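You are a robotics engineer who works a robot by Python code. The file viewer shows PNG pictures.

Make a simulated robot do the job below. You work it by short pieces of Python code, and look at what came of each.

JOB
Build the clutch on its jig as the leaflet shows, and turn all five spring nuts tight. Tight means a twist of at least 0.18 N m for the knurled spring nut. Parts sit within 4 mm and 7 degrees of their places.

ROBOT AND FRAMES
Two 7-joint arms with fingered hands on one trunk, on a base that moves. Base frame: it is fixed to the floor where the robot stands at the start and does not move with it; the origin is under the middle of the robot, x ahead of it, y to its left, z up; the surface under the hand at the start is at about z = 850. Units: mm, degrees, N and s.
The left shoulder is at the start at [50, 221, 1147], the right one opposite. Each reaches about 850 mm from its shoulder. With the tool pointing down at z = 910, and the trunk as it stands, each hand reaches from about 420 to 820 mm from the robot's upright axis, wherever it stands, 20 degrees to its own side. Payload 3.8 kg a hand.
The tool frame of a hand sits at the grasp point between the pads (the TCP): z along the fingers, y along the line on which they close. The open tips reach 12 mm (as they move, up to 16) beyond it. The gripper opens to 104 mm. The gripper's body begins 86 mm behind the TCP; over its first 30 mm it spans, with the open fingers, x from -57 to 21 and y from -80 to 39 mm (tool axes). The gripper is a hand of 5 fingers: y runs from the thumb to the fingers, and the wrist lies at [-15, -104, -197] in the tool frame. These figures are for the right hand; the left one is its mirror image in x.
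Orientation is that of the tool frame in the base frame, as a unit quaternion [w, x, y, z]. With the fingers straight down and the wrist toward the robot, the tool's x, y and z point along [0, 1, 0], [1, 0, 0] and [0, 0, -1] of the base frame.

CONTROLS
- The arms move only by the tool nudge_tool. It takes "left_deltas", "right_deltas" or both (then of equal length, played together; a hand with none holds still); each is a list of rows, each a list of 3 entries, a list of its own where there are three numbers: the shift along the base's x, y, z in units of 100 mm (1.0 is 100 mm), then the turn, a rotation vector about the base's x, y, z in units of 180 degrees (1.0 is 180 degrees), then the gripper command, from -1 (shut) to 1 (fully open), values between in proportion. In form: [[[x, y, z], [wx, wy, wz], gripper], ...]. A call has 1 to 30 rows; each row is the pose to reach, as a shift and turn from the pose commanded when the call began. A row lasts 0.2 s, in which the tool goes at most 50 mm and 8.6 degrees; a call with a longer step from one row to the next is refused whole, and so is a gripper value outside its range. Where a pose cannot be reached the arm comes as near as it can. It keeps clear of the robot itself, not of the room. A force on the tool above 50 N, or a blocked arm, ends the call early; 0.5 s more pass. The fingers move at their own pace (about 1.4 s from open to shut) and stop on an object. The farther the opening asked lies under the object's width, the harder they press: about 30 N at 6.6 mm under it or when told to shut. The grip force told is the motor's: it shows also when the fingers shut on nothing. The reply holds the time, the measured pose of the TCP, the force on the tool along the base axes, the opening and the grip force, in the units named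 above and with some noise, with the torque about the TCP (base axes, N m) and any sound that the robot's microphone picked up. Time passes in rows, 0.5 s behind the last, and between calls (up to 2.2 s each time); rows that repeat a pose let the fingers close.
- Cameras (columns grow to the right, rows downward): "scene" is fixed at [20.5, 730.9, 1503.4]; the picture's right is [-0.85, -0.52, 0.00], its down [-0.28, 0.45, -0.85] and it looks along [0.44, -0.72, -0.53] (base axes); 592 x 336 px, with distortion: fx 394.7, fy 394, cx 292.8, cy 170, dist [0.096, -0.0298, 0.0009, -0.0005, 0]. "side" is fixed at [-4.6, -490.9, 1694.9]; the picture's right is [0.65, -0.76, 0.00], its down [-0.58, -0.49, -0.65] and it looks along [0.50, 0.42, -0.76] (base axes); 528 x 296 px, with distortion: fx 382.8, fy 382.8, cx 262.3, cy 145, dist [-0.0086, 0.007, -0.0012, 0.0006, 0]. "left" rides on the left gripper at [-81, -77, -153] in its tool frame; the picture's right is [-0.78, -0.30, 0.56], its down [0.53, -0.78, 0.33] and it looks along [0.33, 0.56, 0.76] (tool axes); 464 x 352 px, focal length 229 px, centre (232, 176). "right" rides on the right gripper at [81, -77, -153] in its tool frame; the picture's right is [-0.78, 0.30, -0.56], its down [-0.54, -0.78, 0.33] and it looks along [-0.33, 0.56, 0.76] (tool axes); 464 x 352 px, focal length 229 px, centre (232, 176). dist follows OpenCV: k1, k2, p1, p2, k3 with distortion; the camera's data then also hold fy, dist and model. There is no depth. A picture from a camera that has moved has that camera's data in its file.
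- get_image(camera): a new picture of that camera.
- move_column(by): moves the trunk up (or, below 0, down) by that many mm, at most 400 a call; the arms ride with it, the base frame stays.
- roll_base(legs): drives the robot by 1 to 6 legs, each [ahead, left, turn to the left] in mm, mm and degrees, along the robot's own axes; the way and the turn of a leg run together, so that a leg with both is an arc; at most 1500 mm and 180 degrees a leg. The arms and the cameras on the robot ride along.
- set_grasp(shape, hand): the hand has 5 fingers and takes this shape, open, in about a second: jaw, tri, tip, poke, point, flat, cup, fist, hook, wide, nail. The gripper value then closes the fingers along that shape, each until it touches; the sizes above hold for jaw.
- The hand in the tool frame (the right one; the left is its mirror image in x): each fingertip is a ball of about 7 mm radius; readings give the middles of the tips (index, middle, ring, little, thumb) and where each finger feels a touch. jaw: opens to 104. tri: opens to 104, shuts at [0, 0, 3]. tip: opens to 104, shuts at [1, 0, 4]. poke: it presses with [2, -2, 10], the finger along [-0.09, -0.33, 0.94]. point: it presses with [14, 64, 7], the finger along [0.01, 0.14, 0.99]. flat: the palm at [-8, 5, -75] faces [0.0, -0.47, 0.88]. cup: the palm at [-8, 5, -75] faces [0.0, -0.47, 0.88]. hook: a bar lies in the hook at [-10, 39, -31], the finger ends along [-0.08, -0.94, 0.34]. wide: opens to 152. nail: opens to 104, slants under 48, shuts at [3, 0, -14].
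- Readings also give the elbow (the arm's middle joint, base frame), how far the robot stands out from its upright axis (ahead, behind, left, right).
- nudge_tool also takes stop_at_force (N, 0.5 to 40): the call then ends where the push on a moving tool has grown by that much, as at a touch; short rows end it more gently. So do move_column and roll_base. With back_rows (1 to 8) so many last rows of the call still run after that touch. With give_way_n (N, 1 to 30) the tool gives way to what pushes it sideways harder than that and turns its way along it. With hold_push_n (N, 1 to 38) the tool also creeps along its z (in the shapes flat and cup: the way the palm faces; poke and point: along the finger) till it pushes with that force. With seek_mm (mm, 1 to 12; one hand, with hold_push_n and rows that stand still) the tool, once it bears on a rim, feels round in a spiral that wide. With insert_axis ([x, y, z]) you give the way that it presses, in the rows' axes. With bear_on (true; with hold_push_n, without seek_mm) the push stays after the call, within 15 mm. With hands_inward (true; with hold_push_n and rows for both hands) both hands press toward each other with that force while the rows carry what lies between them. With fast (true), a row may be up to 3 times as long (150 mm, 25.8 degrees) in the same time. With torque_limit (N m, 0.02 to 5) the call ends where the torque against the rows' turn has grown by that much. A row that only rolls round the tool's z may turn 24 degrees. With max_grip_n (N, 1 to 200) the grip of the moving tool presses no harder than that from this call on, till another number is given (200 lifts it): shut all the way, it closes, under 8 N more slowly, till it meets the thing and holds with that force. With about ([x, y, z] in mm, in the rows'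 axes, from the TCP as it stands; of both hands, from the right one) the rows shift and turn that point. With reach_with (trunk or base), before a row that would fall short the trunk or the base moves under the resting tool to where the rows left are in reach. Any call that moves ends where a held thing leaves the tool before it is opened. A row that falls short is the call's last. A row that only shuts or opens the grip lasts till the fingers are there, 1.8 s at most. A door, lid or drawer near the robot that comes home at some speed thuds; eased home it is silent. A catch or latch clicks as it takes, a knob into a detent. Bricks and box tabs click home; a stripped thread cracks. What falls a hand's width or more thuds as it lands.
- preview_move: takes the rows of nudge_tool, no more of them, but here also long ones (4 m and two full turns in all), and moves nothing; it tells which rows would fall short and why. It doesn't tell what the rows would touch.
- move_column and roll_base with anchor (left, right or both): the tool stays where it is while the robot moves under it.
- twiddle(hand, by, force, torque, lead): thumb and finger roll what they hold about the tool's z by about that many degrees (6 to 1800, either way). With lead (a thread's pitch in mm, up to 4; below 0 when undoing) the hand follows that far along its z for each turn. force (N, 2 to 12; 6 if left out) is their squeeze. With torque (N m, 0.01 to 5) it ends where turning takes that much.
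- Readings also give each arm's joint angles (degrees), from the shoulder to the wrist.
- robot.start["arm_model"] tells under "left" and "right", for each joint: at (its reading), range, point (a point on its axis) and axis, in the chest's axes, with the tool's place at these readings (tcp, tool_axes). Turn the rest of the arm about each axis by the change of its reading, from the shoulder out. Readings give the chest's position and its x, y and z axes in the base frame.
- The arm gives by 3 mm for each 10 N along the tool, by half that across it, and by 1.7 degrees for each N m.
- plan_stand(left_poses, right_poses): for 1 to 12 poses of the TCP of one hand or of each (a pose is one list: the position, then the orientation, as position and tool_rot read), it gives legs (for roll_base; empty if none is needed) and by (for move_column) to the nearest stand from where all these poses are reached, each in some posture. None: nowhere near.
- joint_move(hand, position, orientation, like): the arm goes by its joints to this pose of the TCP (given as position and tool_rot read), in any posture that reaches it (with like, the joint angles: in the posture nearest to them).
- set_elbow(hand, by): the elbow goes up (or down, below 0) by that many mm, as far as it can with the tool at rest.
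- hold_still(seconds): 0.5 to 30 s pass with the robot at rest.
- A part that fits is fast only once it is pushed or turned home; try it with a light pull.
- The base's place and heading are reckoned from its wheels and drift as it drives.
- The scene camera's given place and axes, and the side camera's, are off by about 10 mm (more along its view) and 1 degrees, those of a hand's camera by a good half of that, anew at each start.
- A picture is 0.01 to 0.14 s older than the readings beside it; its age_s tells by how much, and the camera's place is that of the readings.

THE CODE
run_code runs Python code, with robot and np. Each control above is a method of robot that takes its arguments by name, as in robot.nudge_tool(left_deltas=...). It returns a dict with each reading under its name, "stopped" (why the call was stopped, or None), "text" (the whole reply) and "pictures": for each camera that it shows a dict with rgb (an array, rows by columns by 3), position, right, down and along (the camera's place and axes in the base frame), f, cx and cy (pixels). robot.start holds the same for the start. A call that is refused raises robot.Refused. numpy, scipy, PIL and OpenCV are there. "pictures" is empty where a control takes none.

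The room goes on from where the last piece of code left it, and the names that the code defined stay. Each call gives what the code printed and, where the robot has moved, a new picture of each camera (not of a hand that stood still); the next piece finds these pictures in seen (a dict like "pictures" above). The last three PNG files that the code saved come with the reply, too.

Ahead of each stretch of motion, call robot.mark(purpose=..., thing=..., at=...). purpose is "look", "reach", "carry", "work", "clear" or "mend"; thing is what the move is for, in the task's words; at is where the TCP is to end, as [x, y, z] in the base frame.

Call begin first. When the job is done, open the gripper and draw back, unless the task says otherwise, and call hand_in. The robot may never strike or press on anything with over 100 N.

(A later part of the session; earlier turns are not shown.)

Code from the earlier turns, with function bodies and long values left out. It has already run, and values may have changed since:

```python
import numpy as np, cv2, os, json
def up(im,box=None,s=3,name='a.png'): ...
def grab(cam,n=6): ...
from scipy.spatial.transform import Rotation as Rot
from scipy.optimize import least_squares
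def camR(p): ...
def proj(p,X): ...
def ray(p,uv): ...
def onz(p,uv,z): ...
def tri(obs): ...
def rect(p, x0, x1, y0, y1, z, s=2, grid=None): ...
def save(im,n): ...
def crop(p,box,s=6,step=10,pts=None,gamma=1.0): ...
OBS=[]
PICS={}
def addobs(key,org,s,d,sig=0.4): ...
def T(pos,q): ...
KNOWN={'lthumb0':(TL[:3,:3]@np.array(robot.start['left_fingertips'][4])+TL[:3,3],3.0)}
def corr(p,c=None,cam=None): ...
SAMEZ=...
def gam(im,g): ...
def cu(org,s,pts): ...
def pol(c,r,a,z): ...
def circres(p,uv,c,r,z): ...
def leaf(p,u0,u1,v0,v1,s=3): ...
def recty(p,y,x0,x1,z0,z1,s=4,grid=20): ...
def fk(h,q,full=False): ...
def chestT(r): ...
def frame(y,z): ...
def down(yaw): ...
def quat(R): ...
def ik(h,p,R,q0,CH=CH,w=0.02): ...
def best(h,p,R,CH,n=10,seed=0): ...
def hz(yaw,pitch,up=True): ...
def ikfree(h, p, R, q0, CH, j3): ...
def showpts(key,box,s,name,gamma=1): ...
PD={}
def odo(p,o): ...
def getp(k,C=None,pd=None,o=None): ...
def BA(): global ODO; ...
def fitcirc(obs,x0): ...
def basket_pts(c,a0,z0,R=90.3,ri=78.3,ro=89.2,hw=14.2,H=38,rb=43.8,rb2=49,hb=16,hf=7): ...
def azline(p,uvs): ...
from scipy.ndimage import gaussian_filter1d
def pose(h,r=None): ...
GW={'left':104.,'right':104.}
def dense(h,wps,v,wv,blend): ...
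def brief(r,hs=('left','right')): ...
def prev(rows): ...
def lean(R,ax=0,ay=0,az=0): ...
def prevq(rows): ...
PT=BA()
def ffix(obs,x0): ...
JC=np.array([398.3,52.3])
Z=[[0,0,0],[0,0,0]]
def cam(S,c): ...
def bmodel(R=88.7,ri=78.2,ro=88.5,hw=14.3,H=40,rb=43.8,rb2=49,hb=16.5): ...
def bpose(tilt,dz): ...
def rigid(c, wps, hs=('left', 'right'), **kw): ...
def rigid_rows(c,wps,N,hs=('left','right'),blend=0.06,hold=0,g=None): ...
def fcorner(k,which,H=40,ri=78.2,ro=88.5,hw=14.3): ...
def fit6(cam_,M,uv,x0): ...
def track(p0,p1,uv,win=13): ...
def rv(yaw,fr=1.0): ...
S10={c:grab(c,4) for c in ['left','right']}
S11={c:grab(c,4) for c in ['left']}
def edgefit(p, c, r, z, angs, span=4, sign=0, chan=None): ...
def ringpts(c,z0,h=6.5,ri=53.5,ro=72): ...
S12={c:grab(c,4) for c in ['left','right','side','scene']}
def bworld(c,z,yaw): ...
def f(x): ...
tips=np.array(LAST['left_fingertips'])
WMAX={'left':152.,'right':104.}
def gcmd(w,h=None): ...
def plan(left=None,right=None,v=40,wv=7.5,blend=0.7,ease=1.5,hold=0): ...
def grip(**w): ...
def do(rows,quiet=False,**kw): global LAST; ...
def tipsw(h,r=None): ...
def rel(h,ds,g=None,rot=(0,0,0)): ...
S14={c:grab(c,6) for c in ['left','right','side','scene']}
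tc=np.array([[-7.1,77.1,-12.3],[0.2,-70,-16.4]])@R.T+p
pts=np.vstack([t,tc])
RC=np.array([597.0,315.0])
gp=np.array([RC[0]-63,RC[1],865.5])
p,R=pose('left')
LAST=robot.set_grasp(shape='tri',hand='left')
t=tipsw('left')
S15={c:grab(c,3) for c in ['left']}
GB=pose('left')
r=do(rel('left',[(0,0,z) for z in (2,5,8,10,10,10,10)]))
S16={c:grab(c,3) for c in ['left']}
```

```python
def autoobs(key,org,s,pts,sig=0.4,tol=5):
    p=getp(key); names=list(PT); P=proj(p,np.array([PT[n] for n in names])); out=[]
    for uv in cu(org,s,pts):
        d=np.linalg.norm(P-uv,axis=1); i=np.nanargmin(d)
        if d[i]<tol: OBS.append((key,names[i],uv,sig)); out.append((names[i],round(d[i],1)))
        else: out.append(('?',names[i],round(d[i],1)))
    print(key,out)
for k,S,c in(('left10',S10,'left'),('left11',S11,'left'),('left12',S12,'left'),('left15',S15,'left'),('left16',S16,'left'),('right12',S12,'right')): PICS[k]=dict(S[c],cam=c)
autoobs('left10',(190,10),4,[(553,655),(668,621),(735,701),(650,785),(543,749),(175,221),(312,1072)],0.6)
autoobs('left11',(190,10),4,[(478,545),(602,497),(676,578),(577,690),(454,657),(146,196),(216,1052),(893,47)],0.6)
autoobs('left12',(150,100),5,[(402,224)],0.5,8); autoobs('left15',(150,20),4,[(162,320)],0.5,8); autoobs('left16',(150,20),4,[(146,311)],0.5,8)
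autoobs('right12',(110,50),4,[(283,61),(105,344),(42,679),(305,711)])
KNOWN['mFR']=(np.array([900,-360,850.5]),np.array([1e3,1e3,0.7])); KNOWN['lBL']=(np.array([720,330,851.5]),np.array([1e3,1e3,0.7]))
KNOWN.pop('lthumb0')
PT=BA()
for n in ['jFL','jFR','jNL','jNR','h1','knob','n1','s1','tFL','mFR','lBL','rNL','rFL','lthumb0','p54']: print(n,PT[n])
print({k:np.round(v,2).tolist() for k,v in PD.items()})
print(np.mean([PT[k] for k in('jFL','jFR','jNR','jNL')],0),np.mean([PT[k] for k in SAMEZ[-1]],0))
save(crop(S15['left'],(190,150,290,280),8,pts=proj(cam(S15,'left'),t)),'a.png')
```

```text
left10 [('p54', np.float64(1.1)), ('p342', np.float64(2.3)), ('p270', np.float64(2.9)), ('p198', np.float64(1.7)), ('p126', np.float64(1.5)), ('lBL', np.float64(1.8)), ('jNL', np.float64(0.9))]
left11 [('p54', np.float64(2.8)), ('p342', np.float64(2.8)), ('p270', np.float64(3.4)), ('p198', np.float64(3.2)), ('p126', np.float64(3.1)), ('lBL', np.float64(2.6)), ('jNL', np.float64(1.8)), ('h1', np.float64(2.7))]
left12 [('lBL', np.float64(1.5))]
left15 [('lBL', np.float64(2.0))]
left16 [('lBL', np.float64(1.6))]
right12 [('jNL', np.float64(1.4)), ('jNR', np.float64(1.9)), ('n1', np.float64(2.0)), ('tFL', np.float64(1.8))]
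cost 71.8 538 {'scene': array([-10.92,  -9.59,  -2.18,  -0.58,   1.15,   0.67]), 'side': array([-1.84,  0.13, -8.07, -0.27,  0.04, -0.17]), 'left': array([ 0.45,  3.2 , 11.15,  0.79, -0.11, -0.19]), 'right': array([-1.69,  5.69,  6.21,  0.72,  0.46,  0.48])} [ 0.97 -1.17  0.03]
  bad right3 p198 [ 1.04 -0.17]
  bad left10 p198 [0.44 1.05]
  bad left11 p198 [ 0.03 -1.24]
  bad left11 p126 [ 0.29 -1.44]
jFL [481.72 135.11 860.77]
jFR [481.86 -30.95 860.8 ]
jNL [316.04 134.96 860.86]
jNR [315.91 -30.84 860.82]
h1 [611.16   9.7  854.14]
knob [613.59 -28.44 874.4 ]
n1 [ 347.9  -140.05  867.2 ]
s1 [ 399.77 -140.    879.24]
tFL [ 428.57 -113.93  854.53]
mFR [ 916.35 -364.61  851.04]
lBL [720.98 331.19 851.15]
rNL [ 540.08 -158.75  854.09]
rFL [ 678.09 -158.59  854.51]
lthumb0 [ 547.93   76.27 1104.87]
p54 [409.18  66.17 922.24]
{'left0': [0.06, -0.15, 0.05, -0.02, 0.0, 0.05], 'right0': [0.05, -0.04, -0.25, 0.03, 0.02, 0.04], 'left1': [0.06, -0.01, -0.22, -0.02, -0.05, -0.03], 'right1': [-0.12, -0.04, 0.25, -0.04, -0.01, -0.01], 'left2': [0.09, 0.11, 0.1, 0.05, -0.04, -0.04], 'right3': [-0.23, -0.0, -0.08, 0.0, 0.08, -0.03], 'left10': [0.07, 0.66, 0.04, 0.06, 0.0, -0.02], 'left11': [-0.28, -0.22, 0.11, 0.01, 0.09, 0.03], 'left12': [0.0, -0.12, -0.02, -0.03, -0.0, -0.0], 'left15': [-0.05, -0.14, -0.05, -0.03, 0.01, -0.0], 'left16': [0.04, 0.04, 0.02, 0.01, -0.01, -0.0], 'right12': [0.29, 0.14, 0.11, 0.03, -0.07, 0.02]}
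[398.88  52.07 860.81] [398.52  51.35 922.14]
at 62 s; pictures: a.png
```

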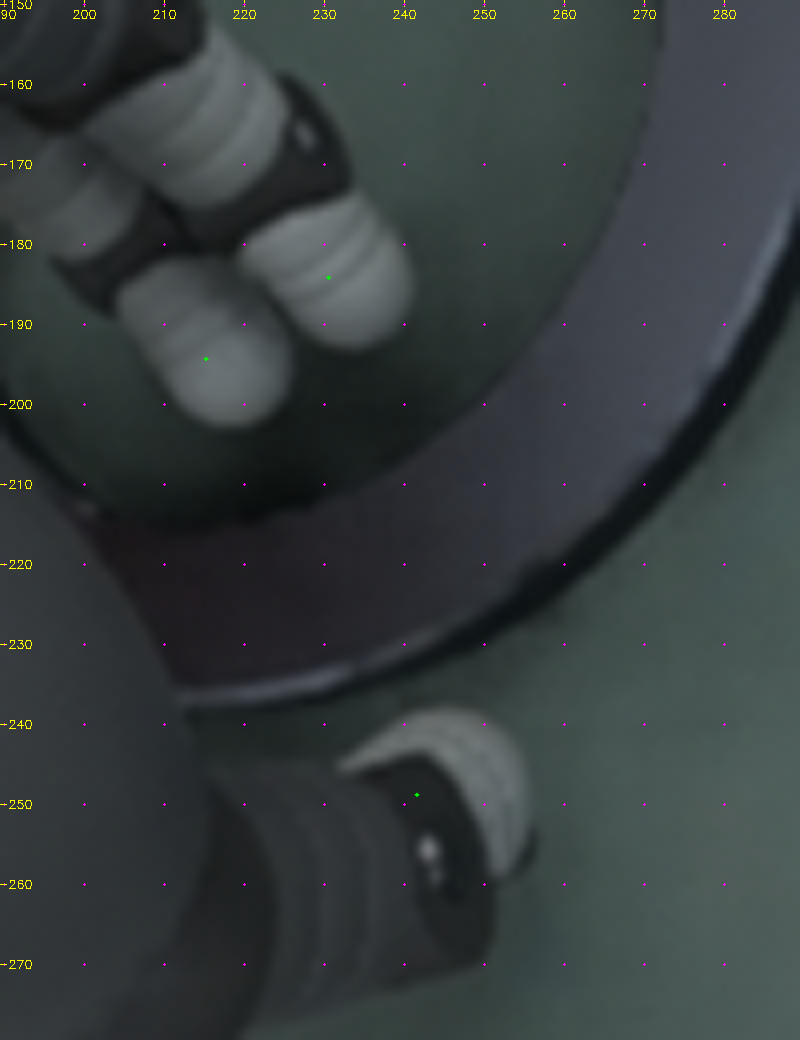

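```python
for i,(n,uv) in zip((0,1,4),(('li',(233,184.5)),('lm',(217.5,195)),('lt',(245,249)))):
    KNOWN[n]=(t[i].copy(),0.6); OBS.append(('left15',n,np.array(uv,float),0.5)); PT[n]=t[i].copy()
PT=BA()
print(np.mean([PT[k] for k in('jFL','jFR','jNR','jNL')],0),np.mean([PT[k] for k in SAMEZ[-1]],0),PT['mFR'],PT['lBL'])
L16=cam(S16,'left'); L15=cam(S15,'left'); L12=cam(S12,'left')
o=(150,20)
ob=[(L12,cu((150,100),5,[(336,620),(385,430),(520,305),(690,262),(420,850)]),0,1),(L12,cu((150,100),5,[(885,600),(850,740),(760,835),(630,869)]),1,1),(L12,cu((150,100),5,[(419,600),(455,470),(550,380),(660,353)]),1,0),
 (L16,cu(o,4,[(150,420),(250,325),(370,289),(480,320)]),0,1),(L16,cu(o,4,[(575,500),(545,650),(450,785),(310,866)]),0,0),(L16,cu(o,4,[(475,500),(455,620),(410,690)]),1,1),(L16,cu(o,4,[(180,485),(260,405),(350,378)]),1,0),(L16,cu(o,4,[(165,468),(250,388),(345,359)]),1,1)]
def f(x): return np.concatenate([circres(p,uv,x[:2],x[2+i],850.5+x[4]*top) for p,uv,i,top in ob])
s=least_squares(f,[597,314,72,53.5,8]); print(s.x,np.round(s.fun,1))
R12=cam(S12,'right')
tr=np.array(LAST['right_fingertips'])@pose('right')[1].T+pose('right')[0]
save(crop(S14['right'],(200,150,300,270),8,pts=proj(cam(S14,'right'),tr)),'a.png')
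```

```text
cost 74.4 553 {'scene': array([-12.02, -11.4 ,  -3.88,  -0.52,   1.12,   0.68]), 'side': array([-1.68, -1.05, -9.55, -0.26,  0.05, -0.22]), 'left': array([-1.04,  2.79, 10.55,  0.8 , -0.16, -0.22]), 'right': array([-0.76,  4.89,  5.3 ,  0.75,  0.5 ,  0.46])} [ 0.96 -1.28  0.02]
  bad right3 p198 [ 1.01 -0.22]
  bad left10 p198 [0.45 1.02]
  bad left10 jNL [ 0.29 -1.03]
  bad left11 p198 [ 0.06 -1.28]
  bad left11 p126 [ 0.35 -1.48]
[398.96  52.52 861.99] [398.64  51.97 923.04] [ 916.98 -364.82  851.29] [722.55 332.41 851.41]
[598.56 315.42  72.05  54.59   9.27] [-0.5  1.3 -1.  -0.9 -2.  -0.   1.3  1.7  0.9 -0.6  0.7 -0.3 -1.6  0.6  2.7  1.3  0.5 -0.1 -0.8 -1.1 -0.  -0.8  0.4  0.   1.1  1.2 -0.7 -1.1 -1.2 -1.1]
at 62 s; pictures: a.png
```

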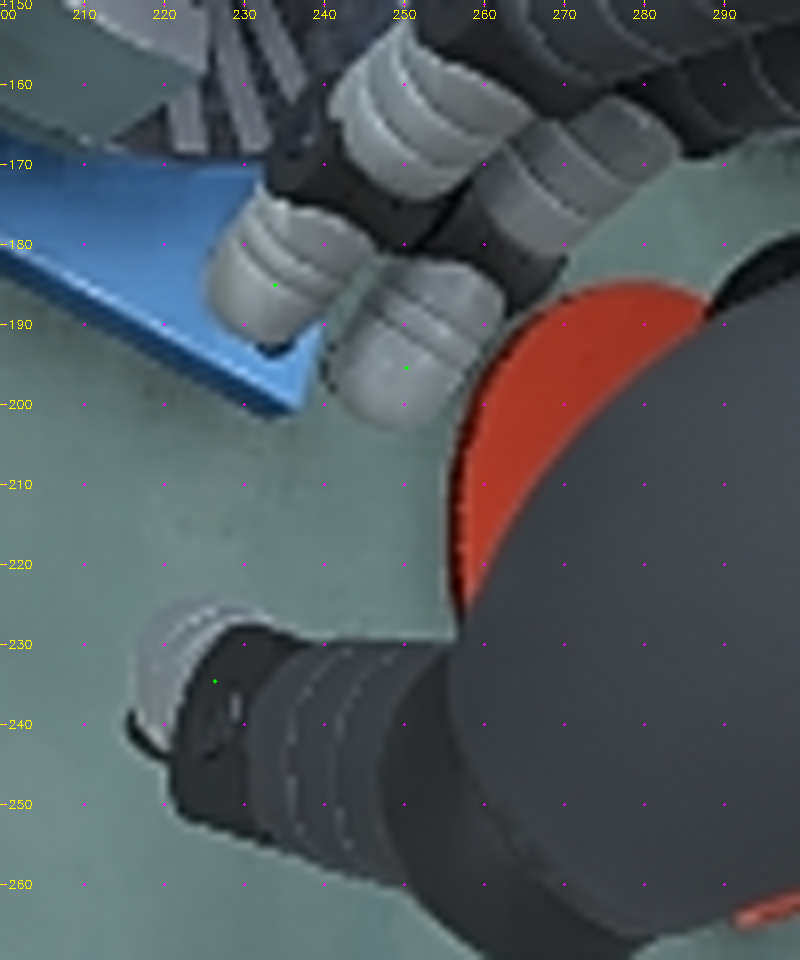

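```python
RC=np.array([598.5,315.4]); gp=np.array([RC[0]-63,RC[1],863.0])
robot.mark(purpose="mend",thing="thrust ring",at=[float(x) for x in gp])
p,R=pose('left'); d=gp-p
r=do({'left_deltas':[[[0,0,0.01],[0,0,0],gcmd(38,'left')]]*3+[[(d*u/100).tolist(),[0,0,0],gcmd(38,'left')] for u in(0.3,0.7,1,1)]})
def close(h,w=0,n=4,**kw): return do({h+'_deltas':[Z+[gcmd(w,h)]]*n},**kw)
r=close('left'); print(tipsw('left'),r['left_fingertips'])
```

```text
t 64.2 stopped: None
  left [536.  313.6 863.6] z [-0. -0. -1.] y [ 1.  0. -0.] F [0.2, -0.1, 0.5] M [0.01, 0.0, 0.0] w 38.6 gf 0.1 q [  98   57 -104   85   68  -45   40]
  > left joints allow a turn about the tool's z of: [80.0, -110.0]
t 66.3 stopped: None
  left [539.3 314.6 866.5] z [ 0. -0. -1.] y [1.   0.01 0.  ] F [3.0, 2.4, 5.9] M [0.04, 0.0, 0.03] w 6.6 gf 0.1 q [  98   57 -104   84   68  -45   40]
  > left_mean force: [0.86, 0.26, 1.56]
  > right_mean force: [0.19, 0.03, 0.07]
  > left joints allow a turn about the tool's z of: [80.0, -110.0]
[[545.38 303.84 864.32]
 [542.34 323.62 867.19]
 [532.14 339.74 928.05]
 [530.95 350.54 932.94]
 [543.51 312.34 870.81]] [[-10.8, 6.0, 2.2], [9.0, 3.1, -0.7], [25.1, -6.9, -61.6], [35.9, -8.0, -66.5], [-2.3, 4.2, -4.3]]
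at 66 s; pictures: scene, left, side
```

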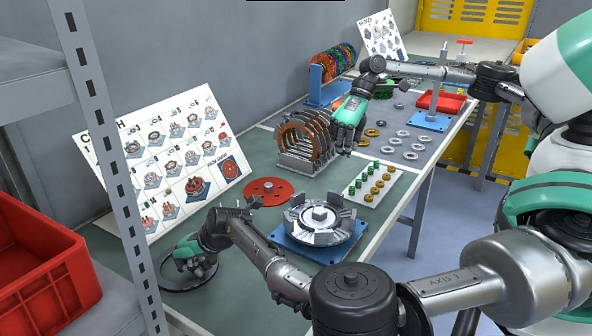

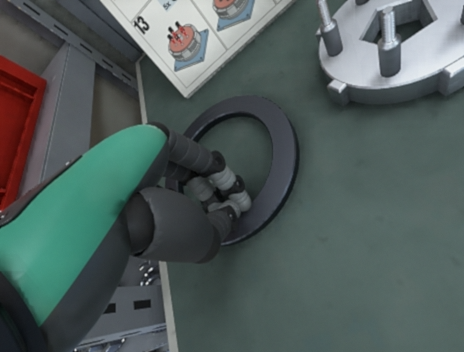

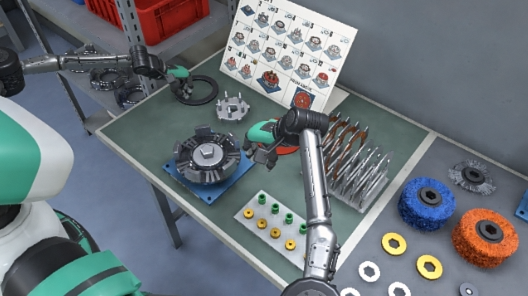

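```python
robot.mark(purpose="mend",thing="thrust ring",at=[float(x) for x in gp])
r=do({'left_deltas':[[[0,0,z/100],[0,0,0],gcmd(w,'left')] for z,w in((5,10),(14,20),(22,30),(26,40))]})
LAST=robot.set_grasp(shape='nail',hand='left'); GW['left']=104; print(LAST['left_fingertips'])
r=close('left',30,1); print(r['left_fingertips'],tipsw('left'))
S17={c:grab(c,4) for c in ['left','right']}
save(crop(S17['left'],(150,60,350,302),5,pts=proj(cam(S17,'left'),np.vstack([ringpts(RC,850.5,8,54.3,72),tipsw('left')])),gamma=0.7),'a.png')
save(crop(S17['right'],(245,30,345,130),10,pts=proj(cam(S17,'right'),tipsw('left')),gamma=0.7),'b.png')
```

```text
t 67.6 stopped: None
  left [536.  314.1 888.6] z [-0. -0. -1.] y [ 1.  0. -0.] F [-0.5, -0.8, -0.8] M [-0.03, -0.02, 0.01] w 37.7 gf 0.1 q [ 100   58 -102   86   70  -48   38]
  > left joints allow a turn about the tool's z of: [80.0, -110.0]
[[-1.1, 57.6, 2.0], [8.4, -2.7, -43.7], [25.1, -7.1, -56.2], [35.9, -7.6, -61.8], [0.1, -59.3, 2.0]]
t 70.5 stopped: None
  left [535.8 313.8 889. ] z [-0. -0. -1.] y [ 1.  0. -0.] F [-0.1, 0.0, 0.1] M [-0.04, 0.02, -0.03] w 28.7 gf 0.0 q [ 100   58 -102   86   70  -48   38]
  > left_mean force: [-0.14, -0.14, 0.04]
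  > right_mean force: [0.04, 0.16, -0.03]
  > left joints allow a turn about the tool's z of: [80.0, -110.0]
[[-2.3, 20.9, -12.4], [9.4, -4.2, -47.0], [25.2, -6.9, -54.6], [35.9, -7.6, -61.8], [-1.7, -22.9, -15.4]] [[556.73 311.61 901.37]
 [531.63 323.25 935.99]
 [528.87 339.05 943.57]
 [528.13 349.75 950.76]
 [512.93 312.02 904.43]]
at 70 s; pictures: scene, left, side, a.png, b.png
```

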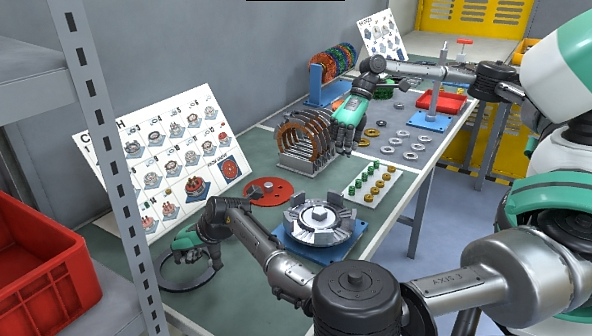

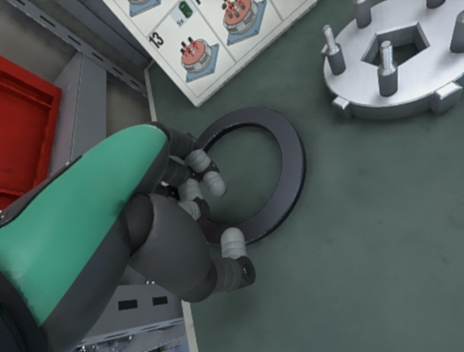

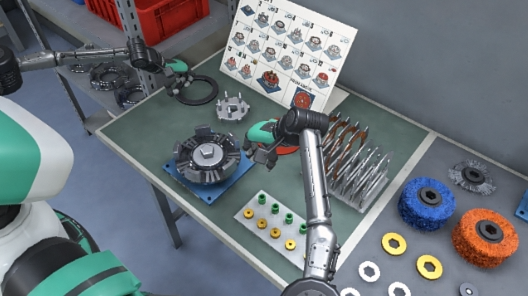

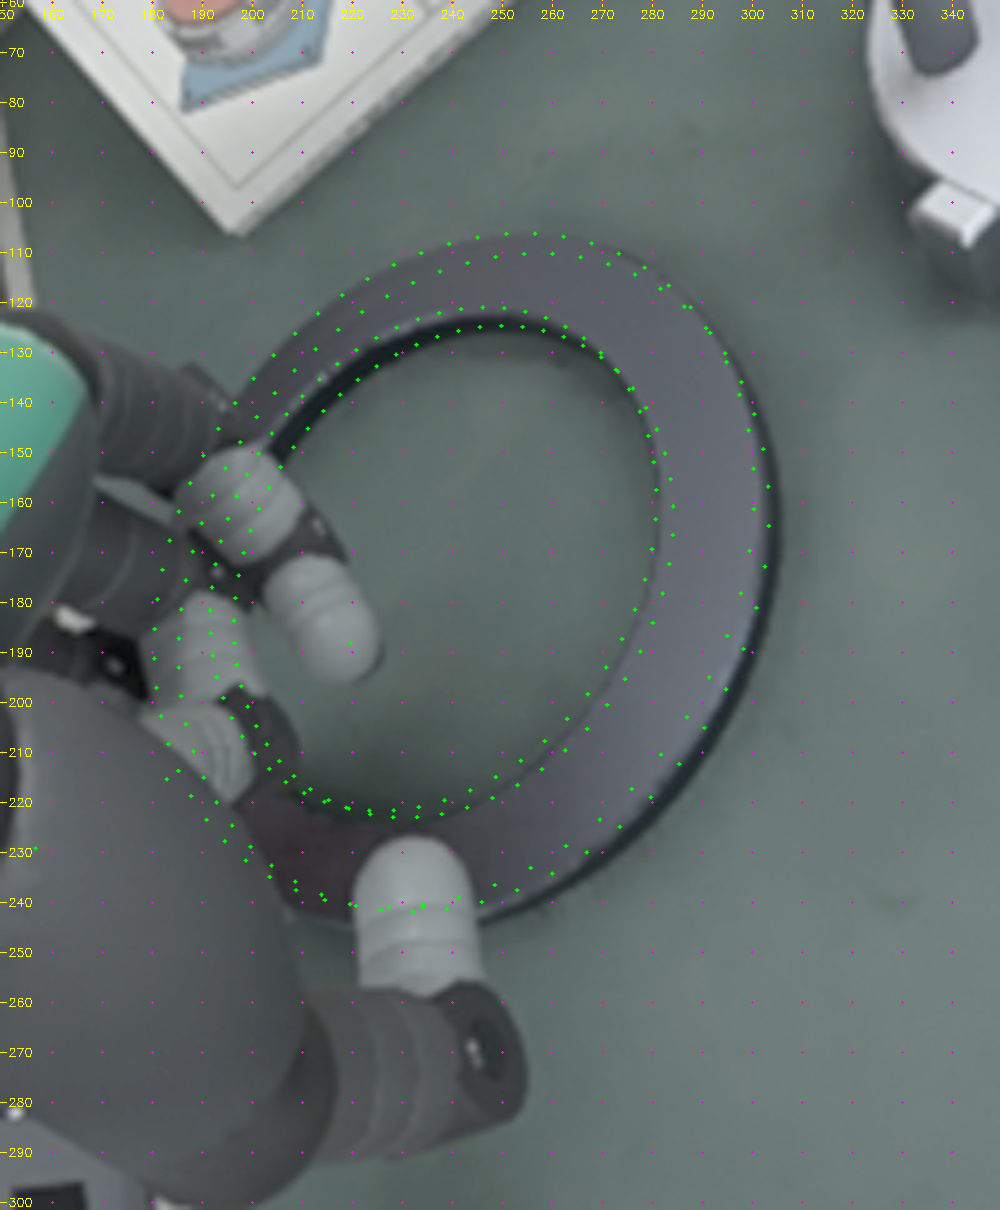

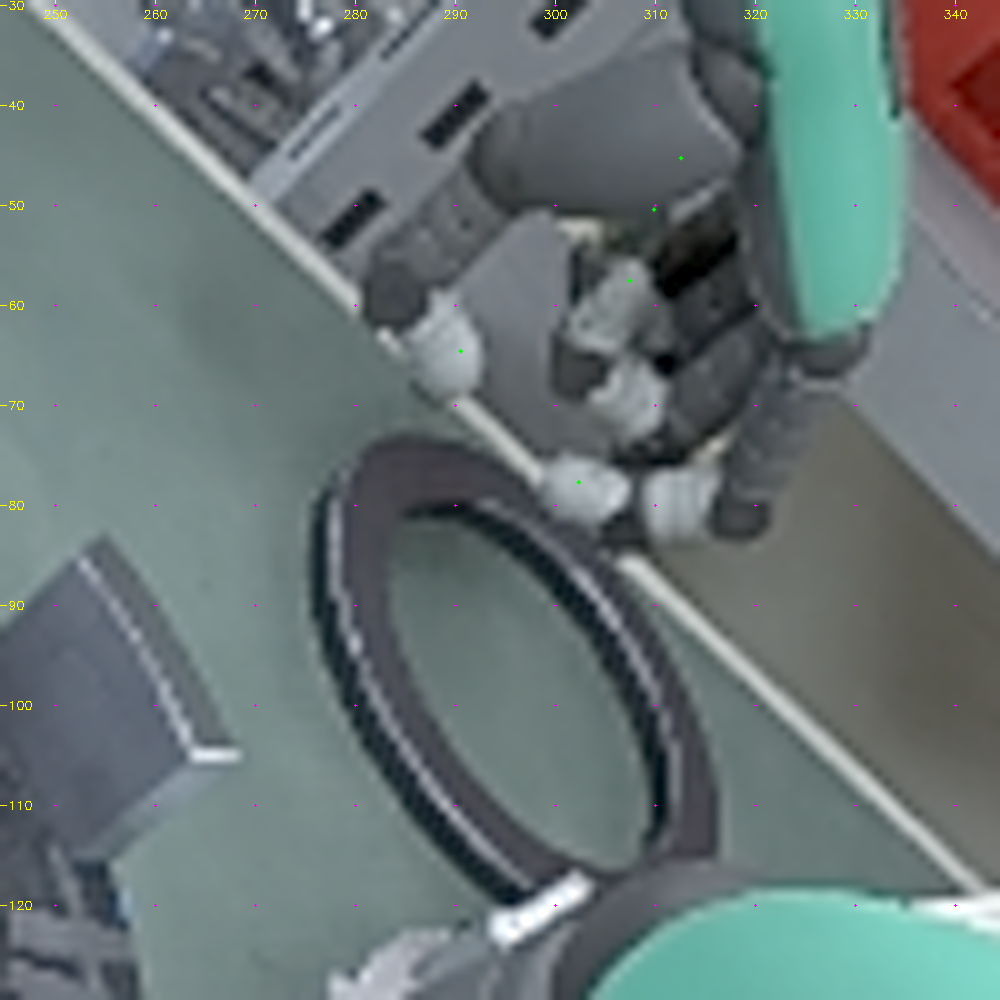

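```python
L17=cam(S17,'left'); o=(150,60)
ob=[(L17,cu(o,5,[(250,385),(370,275),(530,232),(660,280)]),0,1),(L17,cu(o,5,[(782,530),(750,700),(650,835),(500,917)]),0,0),(L17,cu(o,5,[(660,530),(620,680),(520,785),(400,820)]),1,1),(L17,cu(o,5,[(290,460),(380,372),(500,333)]),1,0),(L17,cu(o,5,[(275,435),(370,348),(490,311)]),1,1)]
s=least_squares(lambda x:np.concatenate([circres(p,uv,x[:2],x[2+i],850.5+x[4]*top) for p,uv,i,top in ob]),[597,314,72,53.5,8]); print(s.x,np.round(s.fun,1)); RC=s.x[:2]
gp=np.array([RC[0]-63.1+1,RC[1]+2,849.5])
robot.mark(purpose="reach",thing="thrust ring",at=[float(x) for x in gp])
r=do(plan(left=[(gp,down(0),30)],v=15))
r=do(rel('left',[(0,0,0)]*5),hold_push_n=3); print(tipsw('left')[[0,4]])
r=close('left',0,8,max_grip_n=15,hold_push_n=3); print(tipsw('left')[[0,4]],r['left_fingertips'])
```

```text
[595.6  315.35  73.48  54.84   8.7 ] [-0.3  1.1  0.3 -1.2 -0.5  0.9  0.5 -0.7 -0.7  1.   0.8 -1.   0.3  0.  -0.3 -0.1 -0.3  0.2]
t 71.9 stopped: None
  left [532.2 318.3 850.7] z [-0. -0. -1.] y [ 1.  0. -0.] F [0.8, 0.1, -0.4] M [-0.02, -0.01, 0.0] w 29.7 gf 0.1 q [  96   57 -103   84   67  -44   40]
  > left joints allow a turn about the tool's z of: [80.0, -110.0]
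t 73.3 stopped: None
  left [533.9 316.6 844.1] z [-0.  0. -1.] y [ 1. -0. -0.] F [-0.5, 1.0, 0.2] M [0.0, 0.0, 0.02] w 29.7 gf 0.1 q [  95   57 -103   84   67  -43   40]
  > left_mean force: [0.04, -0.01, 0.05]
  > left_touch: [[-5.9, 18.6, -6.0], -, -, -, -]
  > right_mean force: [0.07, 0.0, 0.03]
  > left joints allow a turn about the tool's z of: [80.0, -110.0]
[[556.01 314.39 856.47]
 [511.01 314.98 859.53]]
t 76.5 stopped: None
  left [533.2 317.8 845.1] z [ 0. -0. -1.] y [ 1. -0.  0.] F [-0.5, -0.3, 3.3] M [-0.03, -0.01, -0.04] w 11.0 gf 14.2 q [  95   57 -103   84   66  -43   40]
  > left_mean force: [-1.32, 0.47, 3.28]
  > left_touch: [[-0.1, 8.3, -8.5], -, -, -, [-0.8, -11.2, -10.5]]
  > right_mean force: [0.25, 0.14, -0.05]
  > left joints allow a turn about the tool's z of: [80.0, -110.0]
[[545.87 314.66 856.92]
 [516.77 315.09 858.48]] [[-3.1, 12.7, -11.8], [9.0, -2.0, -58.8], [24.7, -4.9, -65.5], [36.2, -4.7, -71.7], [-2.8, -16.4, -13.4]]
at 77 s; pictures: scene, left, side
```

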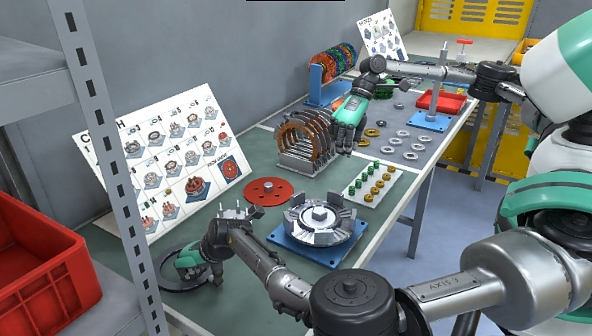

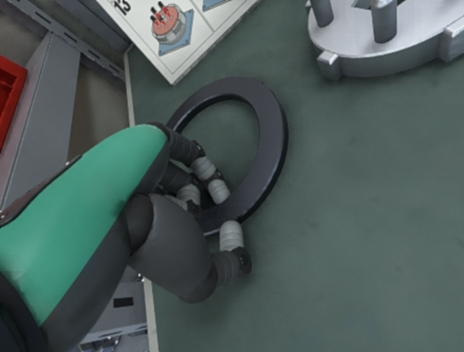

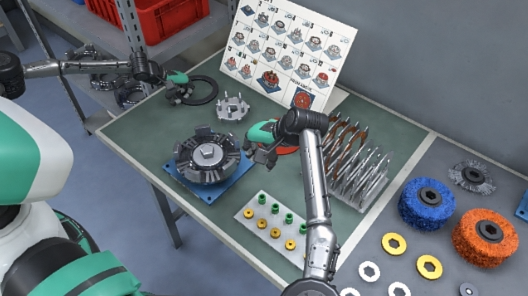

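```python
GB=pose('left')
robot.mark(purpose="carry",thing="thrust ring",at=[338,72,900])
r=do(rel('left',[(0,0,z) for z in (0,0.5,3,7,11,13,13,13,13)]),max_grip_n=28); print(r['left_fingertips'])
S18={c:grab(c,4) for c in ['left','right']}
dz=pose('left')[0][2]-GB[0][2]+1
save(crop(S18['left'],(150,50,350,290),5,pts=proj(cam(S18,'left'),ringpts(RC,850.5+dz,8.5,54.6,73)),gamma=0.7),'a.png')
save(crop(S18['right'],(245,40,345,140),10,pts=proj(cam(S18,'right'),ringpts(RC,850.5+dz,8.5,54.6,73)),gamma=0.7),'b.png')
```

```text
t 78.4 stopped: None
  left [534.  317.8 856.3] z [-0.01 -0.   -1.  ] y [ 1.   -0.   -0.01] F [-0.7, 0.3, -4.3] M [0.0, 0.13, -0.02] w 9.0 gf 28.3 q [  96   58 -102   84   68  -45   38]
  > left_mean force: [-0.61, 0.06, -3.8]
  > left_touch: [[-0.4, 8.2, -8.0], -, -, -, [1.0, -11.0, -8.2]]
  > right_mean force: [-0.09, -0.1, -0.14]
  > left joints allow a turn about the tool's z of: [80.0, -110.0]
[[-3.3, 13.6, -11.0], [9.0, -2.0, -58.8], [25.3, -4.1, -65.5], [36.6, -5.6, -69.8], [-2.0, -15.9, -14.1]]
at 78 s; pictures: scene, left, side, a.png, b.png
```

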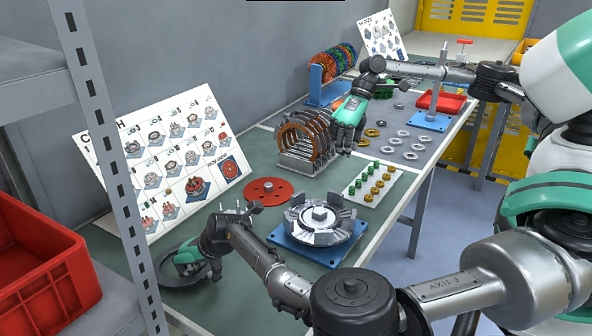

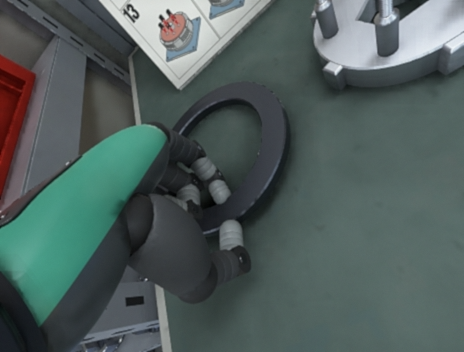

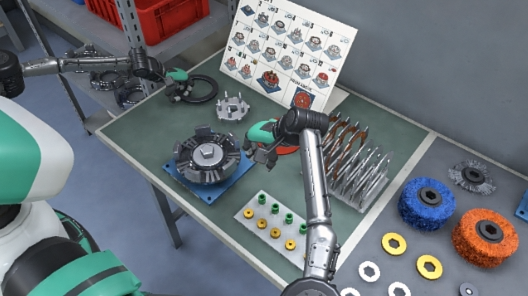

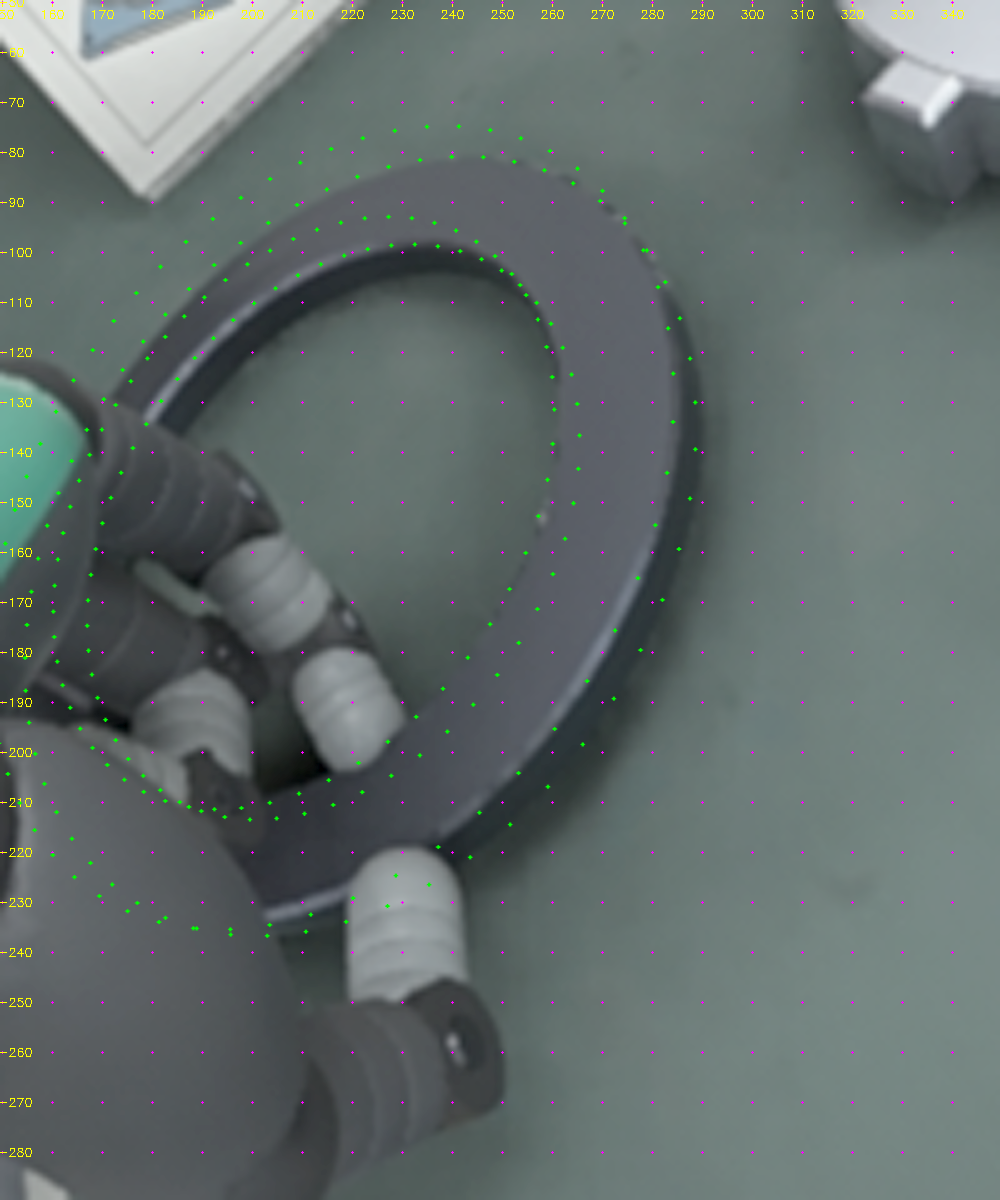

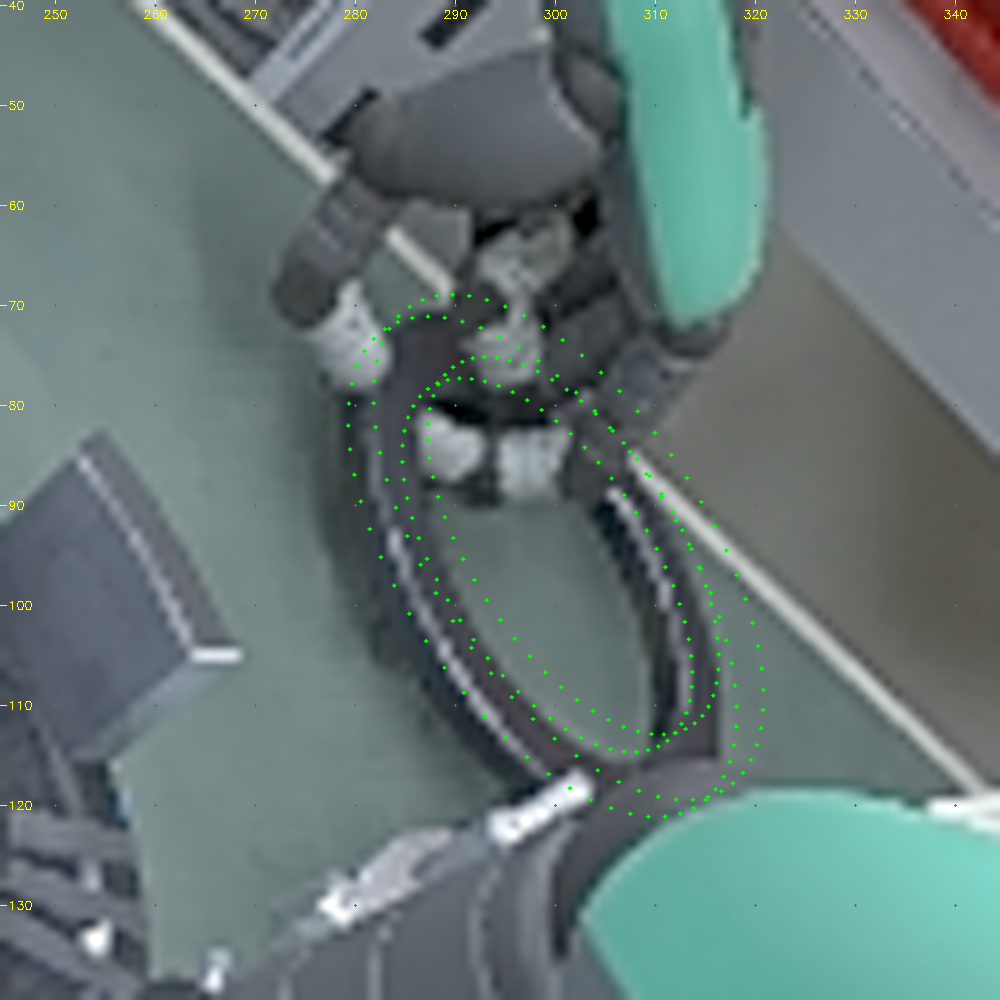

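```python
for c,a,ax in (((385,278),275,0),((385,278),275,-8),((365,278),275,0),((400,278),280,0),((400,278),270,-8),((385,278),260,0)):
    p=pol(c,63,a,845); R=lean(down(a-180),ax); print(c,a,ax,p)
    prevq(plan(right=[((390,100,1000),R),(p+[0,0,60],),(p,)]))
for c,a in (((385,278),95),((385,278),100)):
    p=pol(c,63,a,850); prevq(plan(left=[(p,down(a-180)),(p+[0,0,100],),(pol(JC,63,104,950),down(-76)),(pol(JC,63,104,905),)]))
    m,q,pts=best('left',p,down(a-180),chestT(LAST),4); print(m,q,pts[3:])
print(LAST['left_elbow'])
```

```text
(385, 278) 275 0 [390.49 215.24 845.  ]
[13] ['every row is in reach']
(385, 278) 275 -8 [390.49 215.24 845.  ]
[13] ['every row is in reach']
(365, 278) 275 0 [370.49 215.24 845.  ]
[13] ['every row is in reach']
(400, 278) 280 0 [410.94 215.96 845.  ]
[13] ['every row is in reach']
(400, 278) 270 -8 [400. 215. 845.]
[13] ['every row is in reach']
(385, 278) 260 0 [374.06 215.96 845.  ]
[13] ['every row is in reach']
[23] ['every row is in reach']
15.955989387244529 [ 32.84  46.9   -7.18  85.06  84.92 -99.04 -75.22] [[  64.32  432.02  975.42]
 [ 171.14  451.35  985.41]
 [ 385.36  446.2  1047.26]
 [ 388.21  413.19 1003.34]]
[22] ['every row is in reach']
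19.07060732559296 [ 28.74  47.98  -4.54  88.94  84.97 -95.93 -70.29] [[  50.14  436.72  972.64]
 [ 157.1   454.53  983.82]
 [ 370.74  445.59 1047.24]
 [ 376.45  412.96 1003.32]]
[130.6, 454.4, 1133.9]
at 78 s; pictures: scene, side
```

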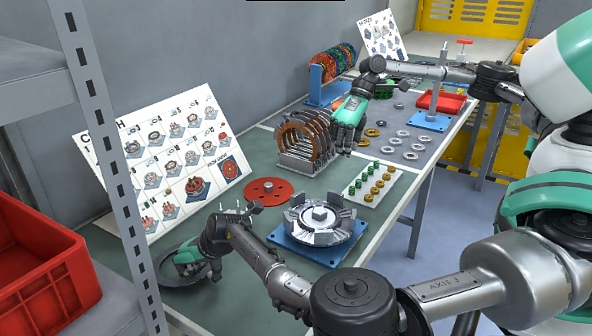

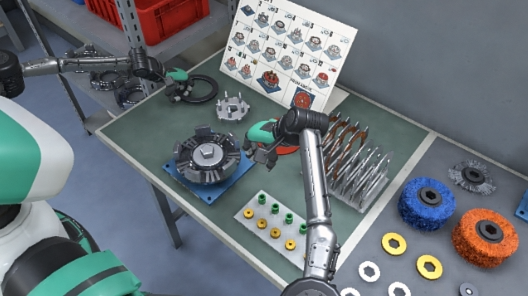

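```python
def rigid_rows(c,wps,N,hs=('left','right'),blend=0.06,hold=0,g=None):
    c=np.array(c,float); W=np.array([[0,0,0,0,0,0]]+[list(w[0])+(list(w[1]) if not np.isscalar(w[1]) else [0,0,w[1]]) for w in wps],float)
    S=np.r_[0,np.cumsum(np.maximum(np.maximum(np.linalg.norm(np.diff(W[:,:3],axis=0),axis=1),1.5*np.linalg.norm(np.diff(W[:,3:],axis=0),axis=1)),1e-3))]; n=400; s=np.linspace(0,S[-1],n+1)
    D=np.stack([np.interp(s,S,W[:,k]) for k in range(6)],1)
    if blend>0: D=gaussian_filter1d(np.vstack([2*D[0]-D[:0:-1],D,2*D[-1]-D[-2::-1]]),blend*n,axis=0)[n:2*n+1]
    t=np.arange(1,N+1)/N; u=list(t*t*(3-2*t))+[1.]*hold; out={}
    for h in hs:
        p,R=pose(h); rows=[]
        for ui in u:
            x=np.array([np.interp(ui*S[-1],s,D[:,k]) for k in range(6)]); Q=Rot.from_rotvec(np.radians(x[3:]))
            rows.append([((x[:3]+Q.apply(p-c)-(p-c))/100).tolist(),(x[3:]/180).tolist(),gcmd(GW[h] if g is None else g,h)])
        out[h+'_deltas']=rows
    return out
RC2=np.array([385,282.]); d=RC2-RC
rows=rigid_rows([*RC,855],[((-25,0,-8),0),((d[0]*0.55,d[1]*0.4,-8),-30),((d[0],d[1],-8),-88)],22,hs=('left',))
prevq(rows)
robot.mark(purpose="carry",thing="thrust ring",at=[383,345,848])
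r=do(rows); print(r['left_fingertips'])
LAST=robot.set_grasp(shape='nail',hand='right'); GW['right']=104
S19={c:grab(c,4) for c in ['left','right']}
save(crop(S19['left'],(150,50,350,290),5,pts=proj(cam(S19,'left'),ringpts(RC2,851,8.5,54.6,73)),gamma=0.7),'a.png')
save(crop(S19['right'],(190,10,290,110),10,pts=proj(cam(S19,'right'),ringpts(RC2,851,8.5,54.6,73)),gamma=0.7),'b.png')
```

```text
[22] ['every row is in reach']
t 83.2 stopped: None
  left [384.9 344.5 847. ] z [ 0. -0. -1.] y [ 0.04 -1.    0.  ] F [1.5, -0.8, -3.7] M [-0.01, 0.0, 0.15] w 8.5 gf 27.8 q [ 91  70 -97  82 128 -70 -88]
  > left_touch: [[-1.4, 8.4, -8.3], -, -, -, [-0.8, -12.4, -9.2]]
  > left joints allow a turn about the tool's z of: [110.0, -220.0]
[[-3.1, 12.9, -10.8], [9.0, -2.0, -58.8], [25.3, -4.1, -65.5], [36.6, -5.6, -69.8], [-4.0, -17.0, -15.0]]
at 85 s; pictures: scene, right, left, side, a.png, b.png
```

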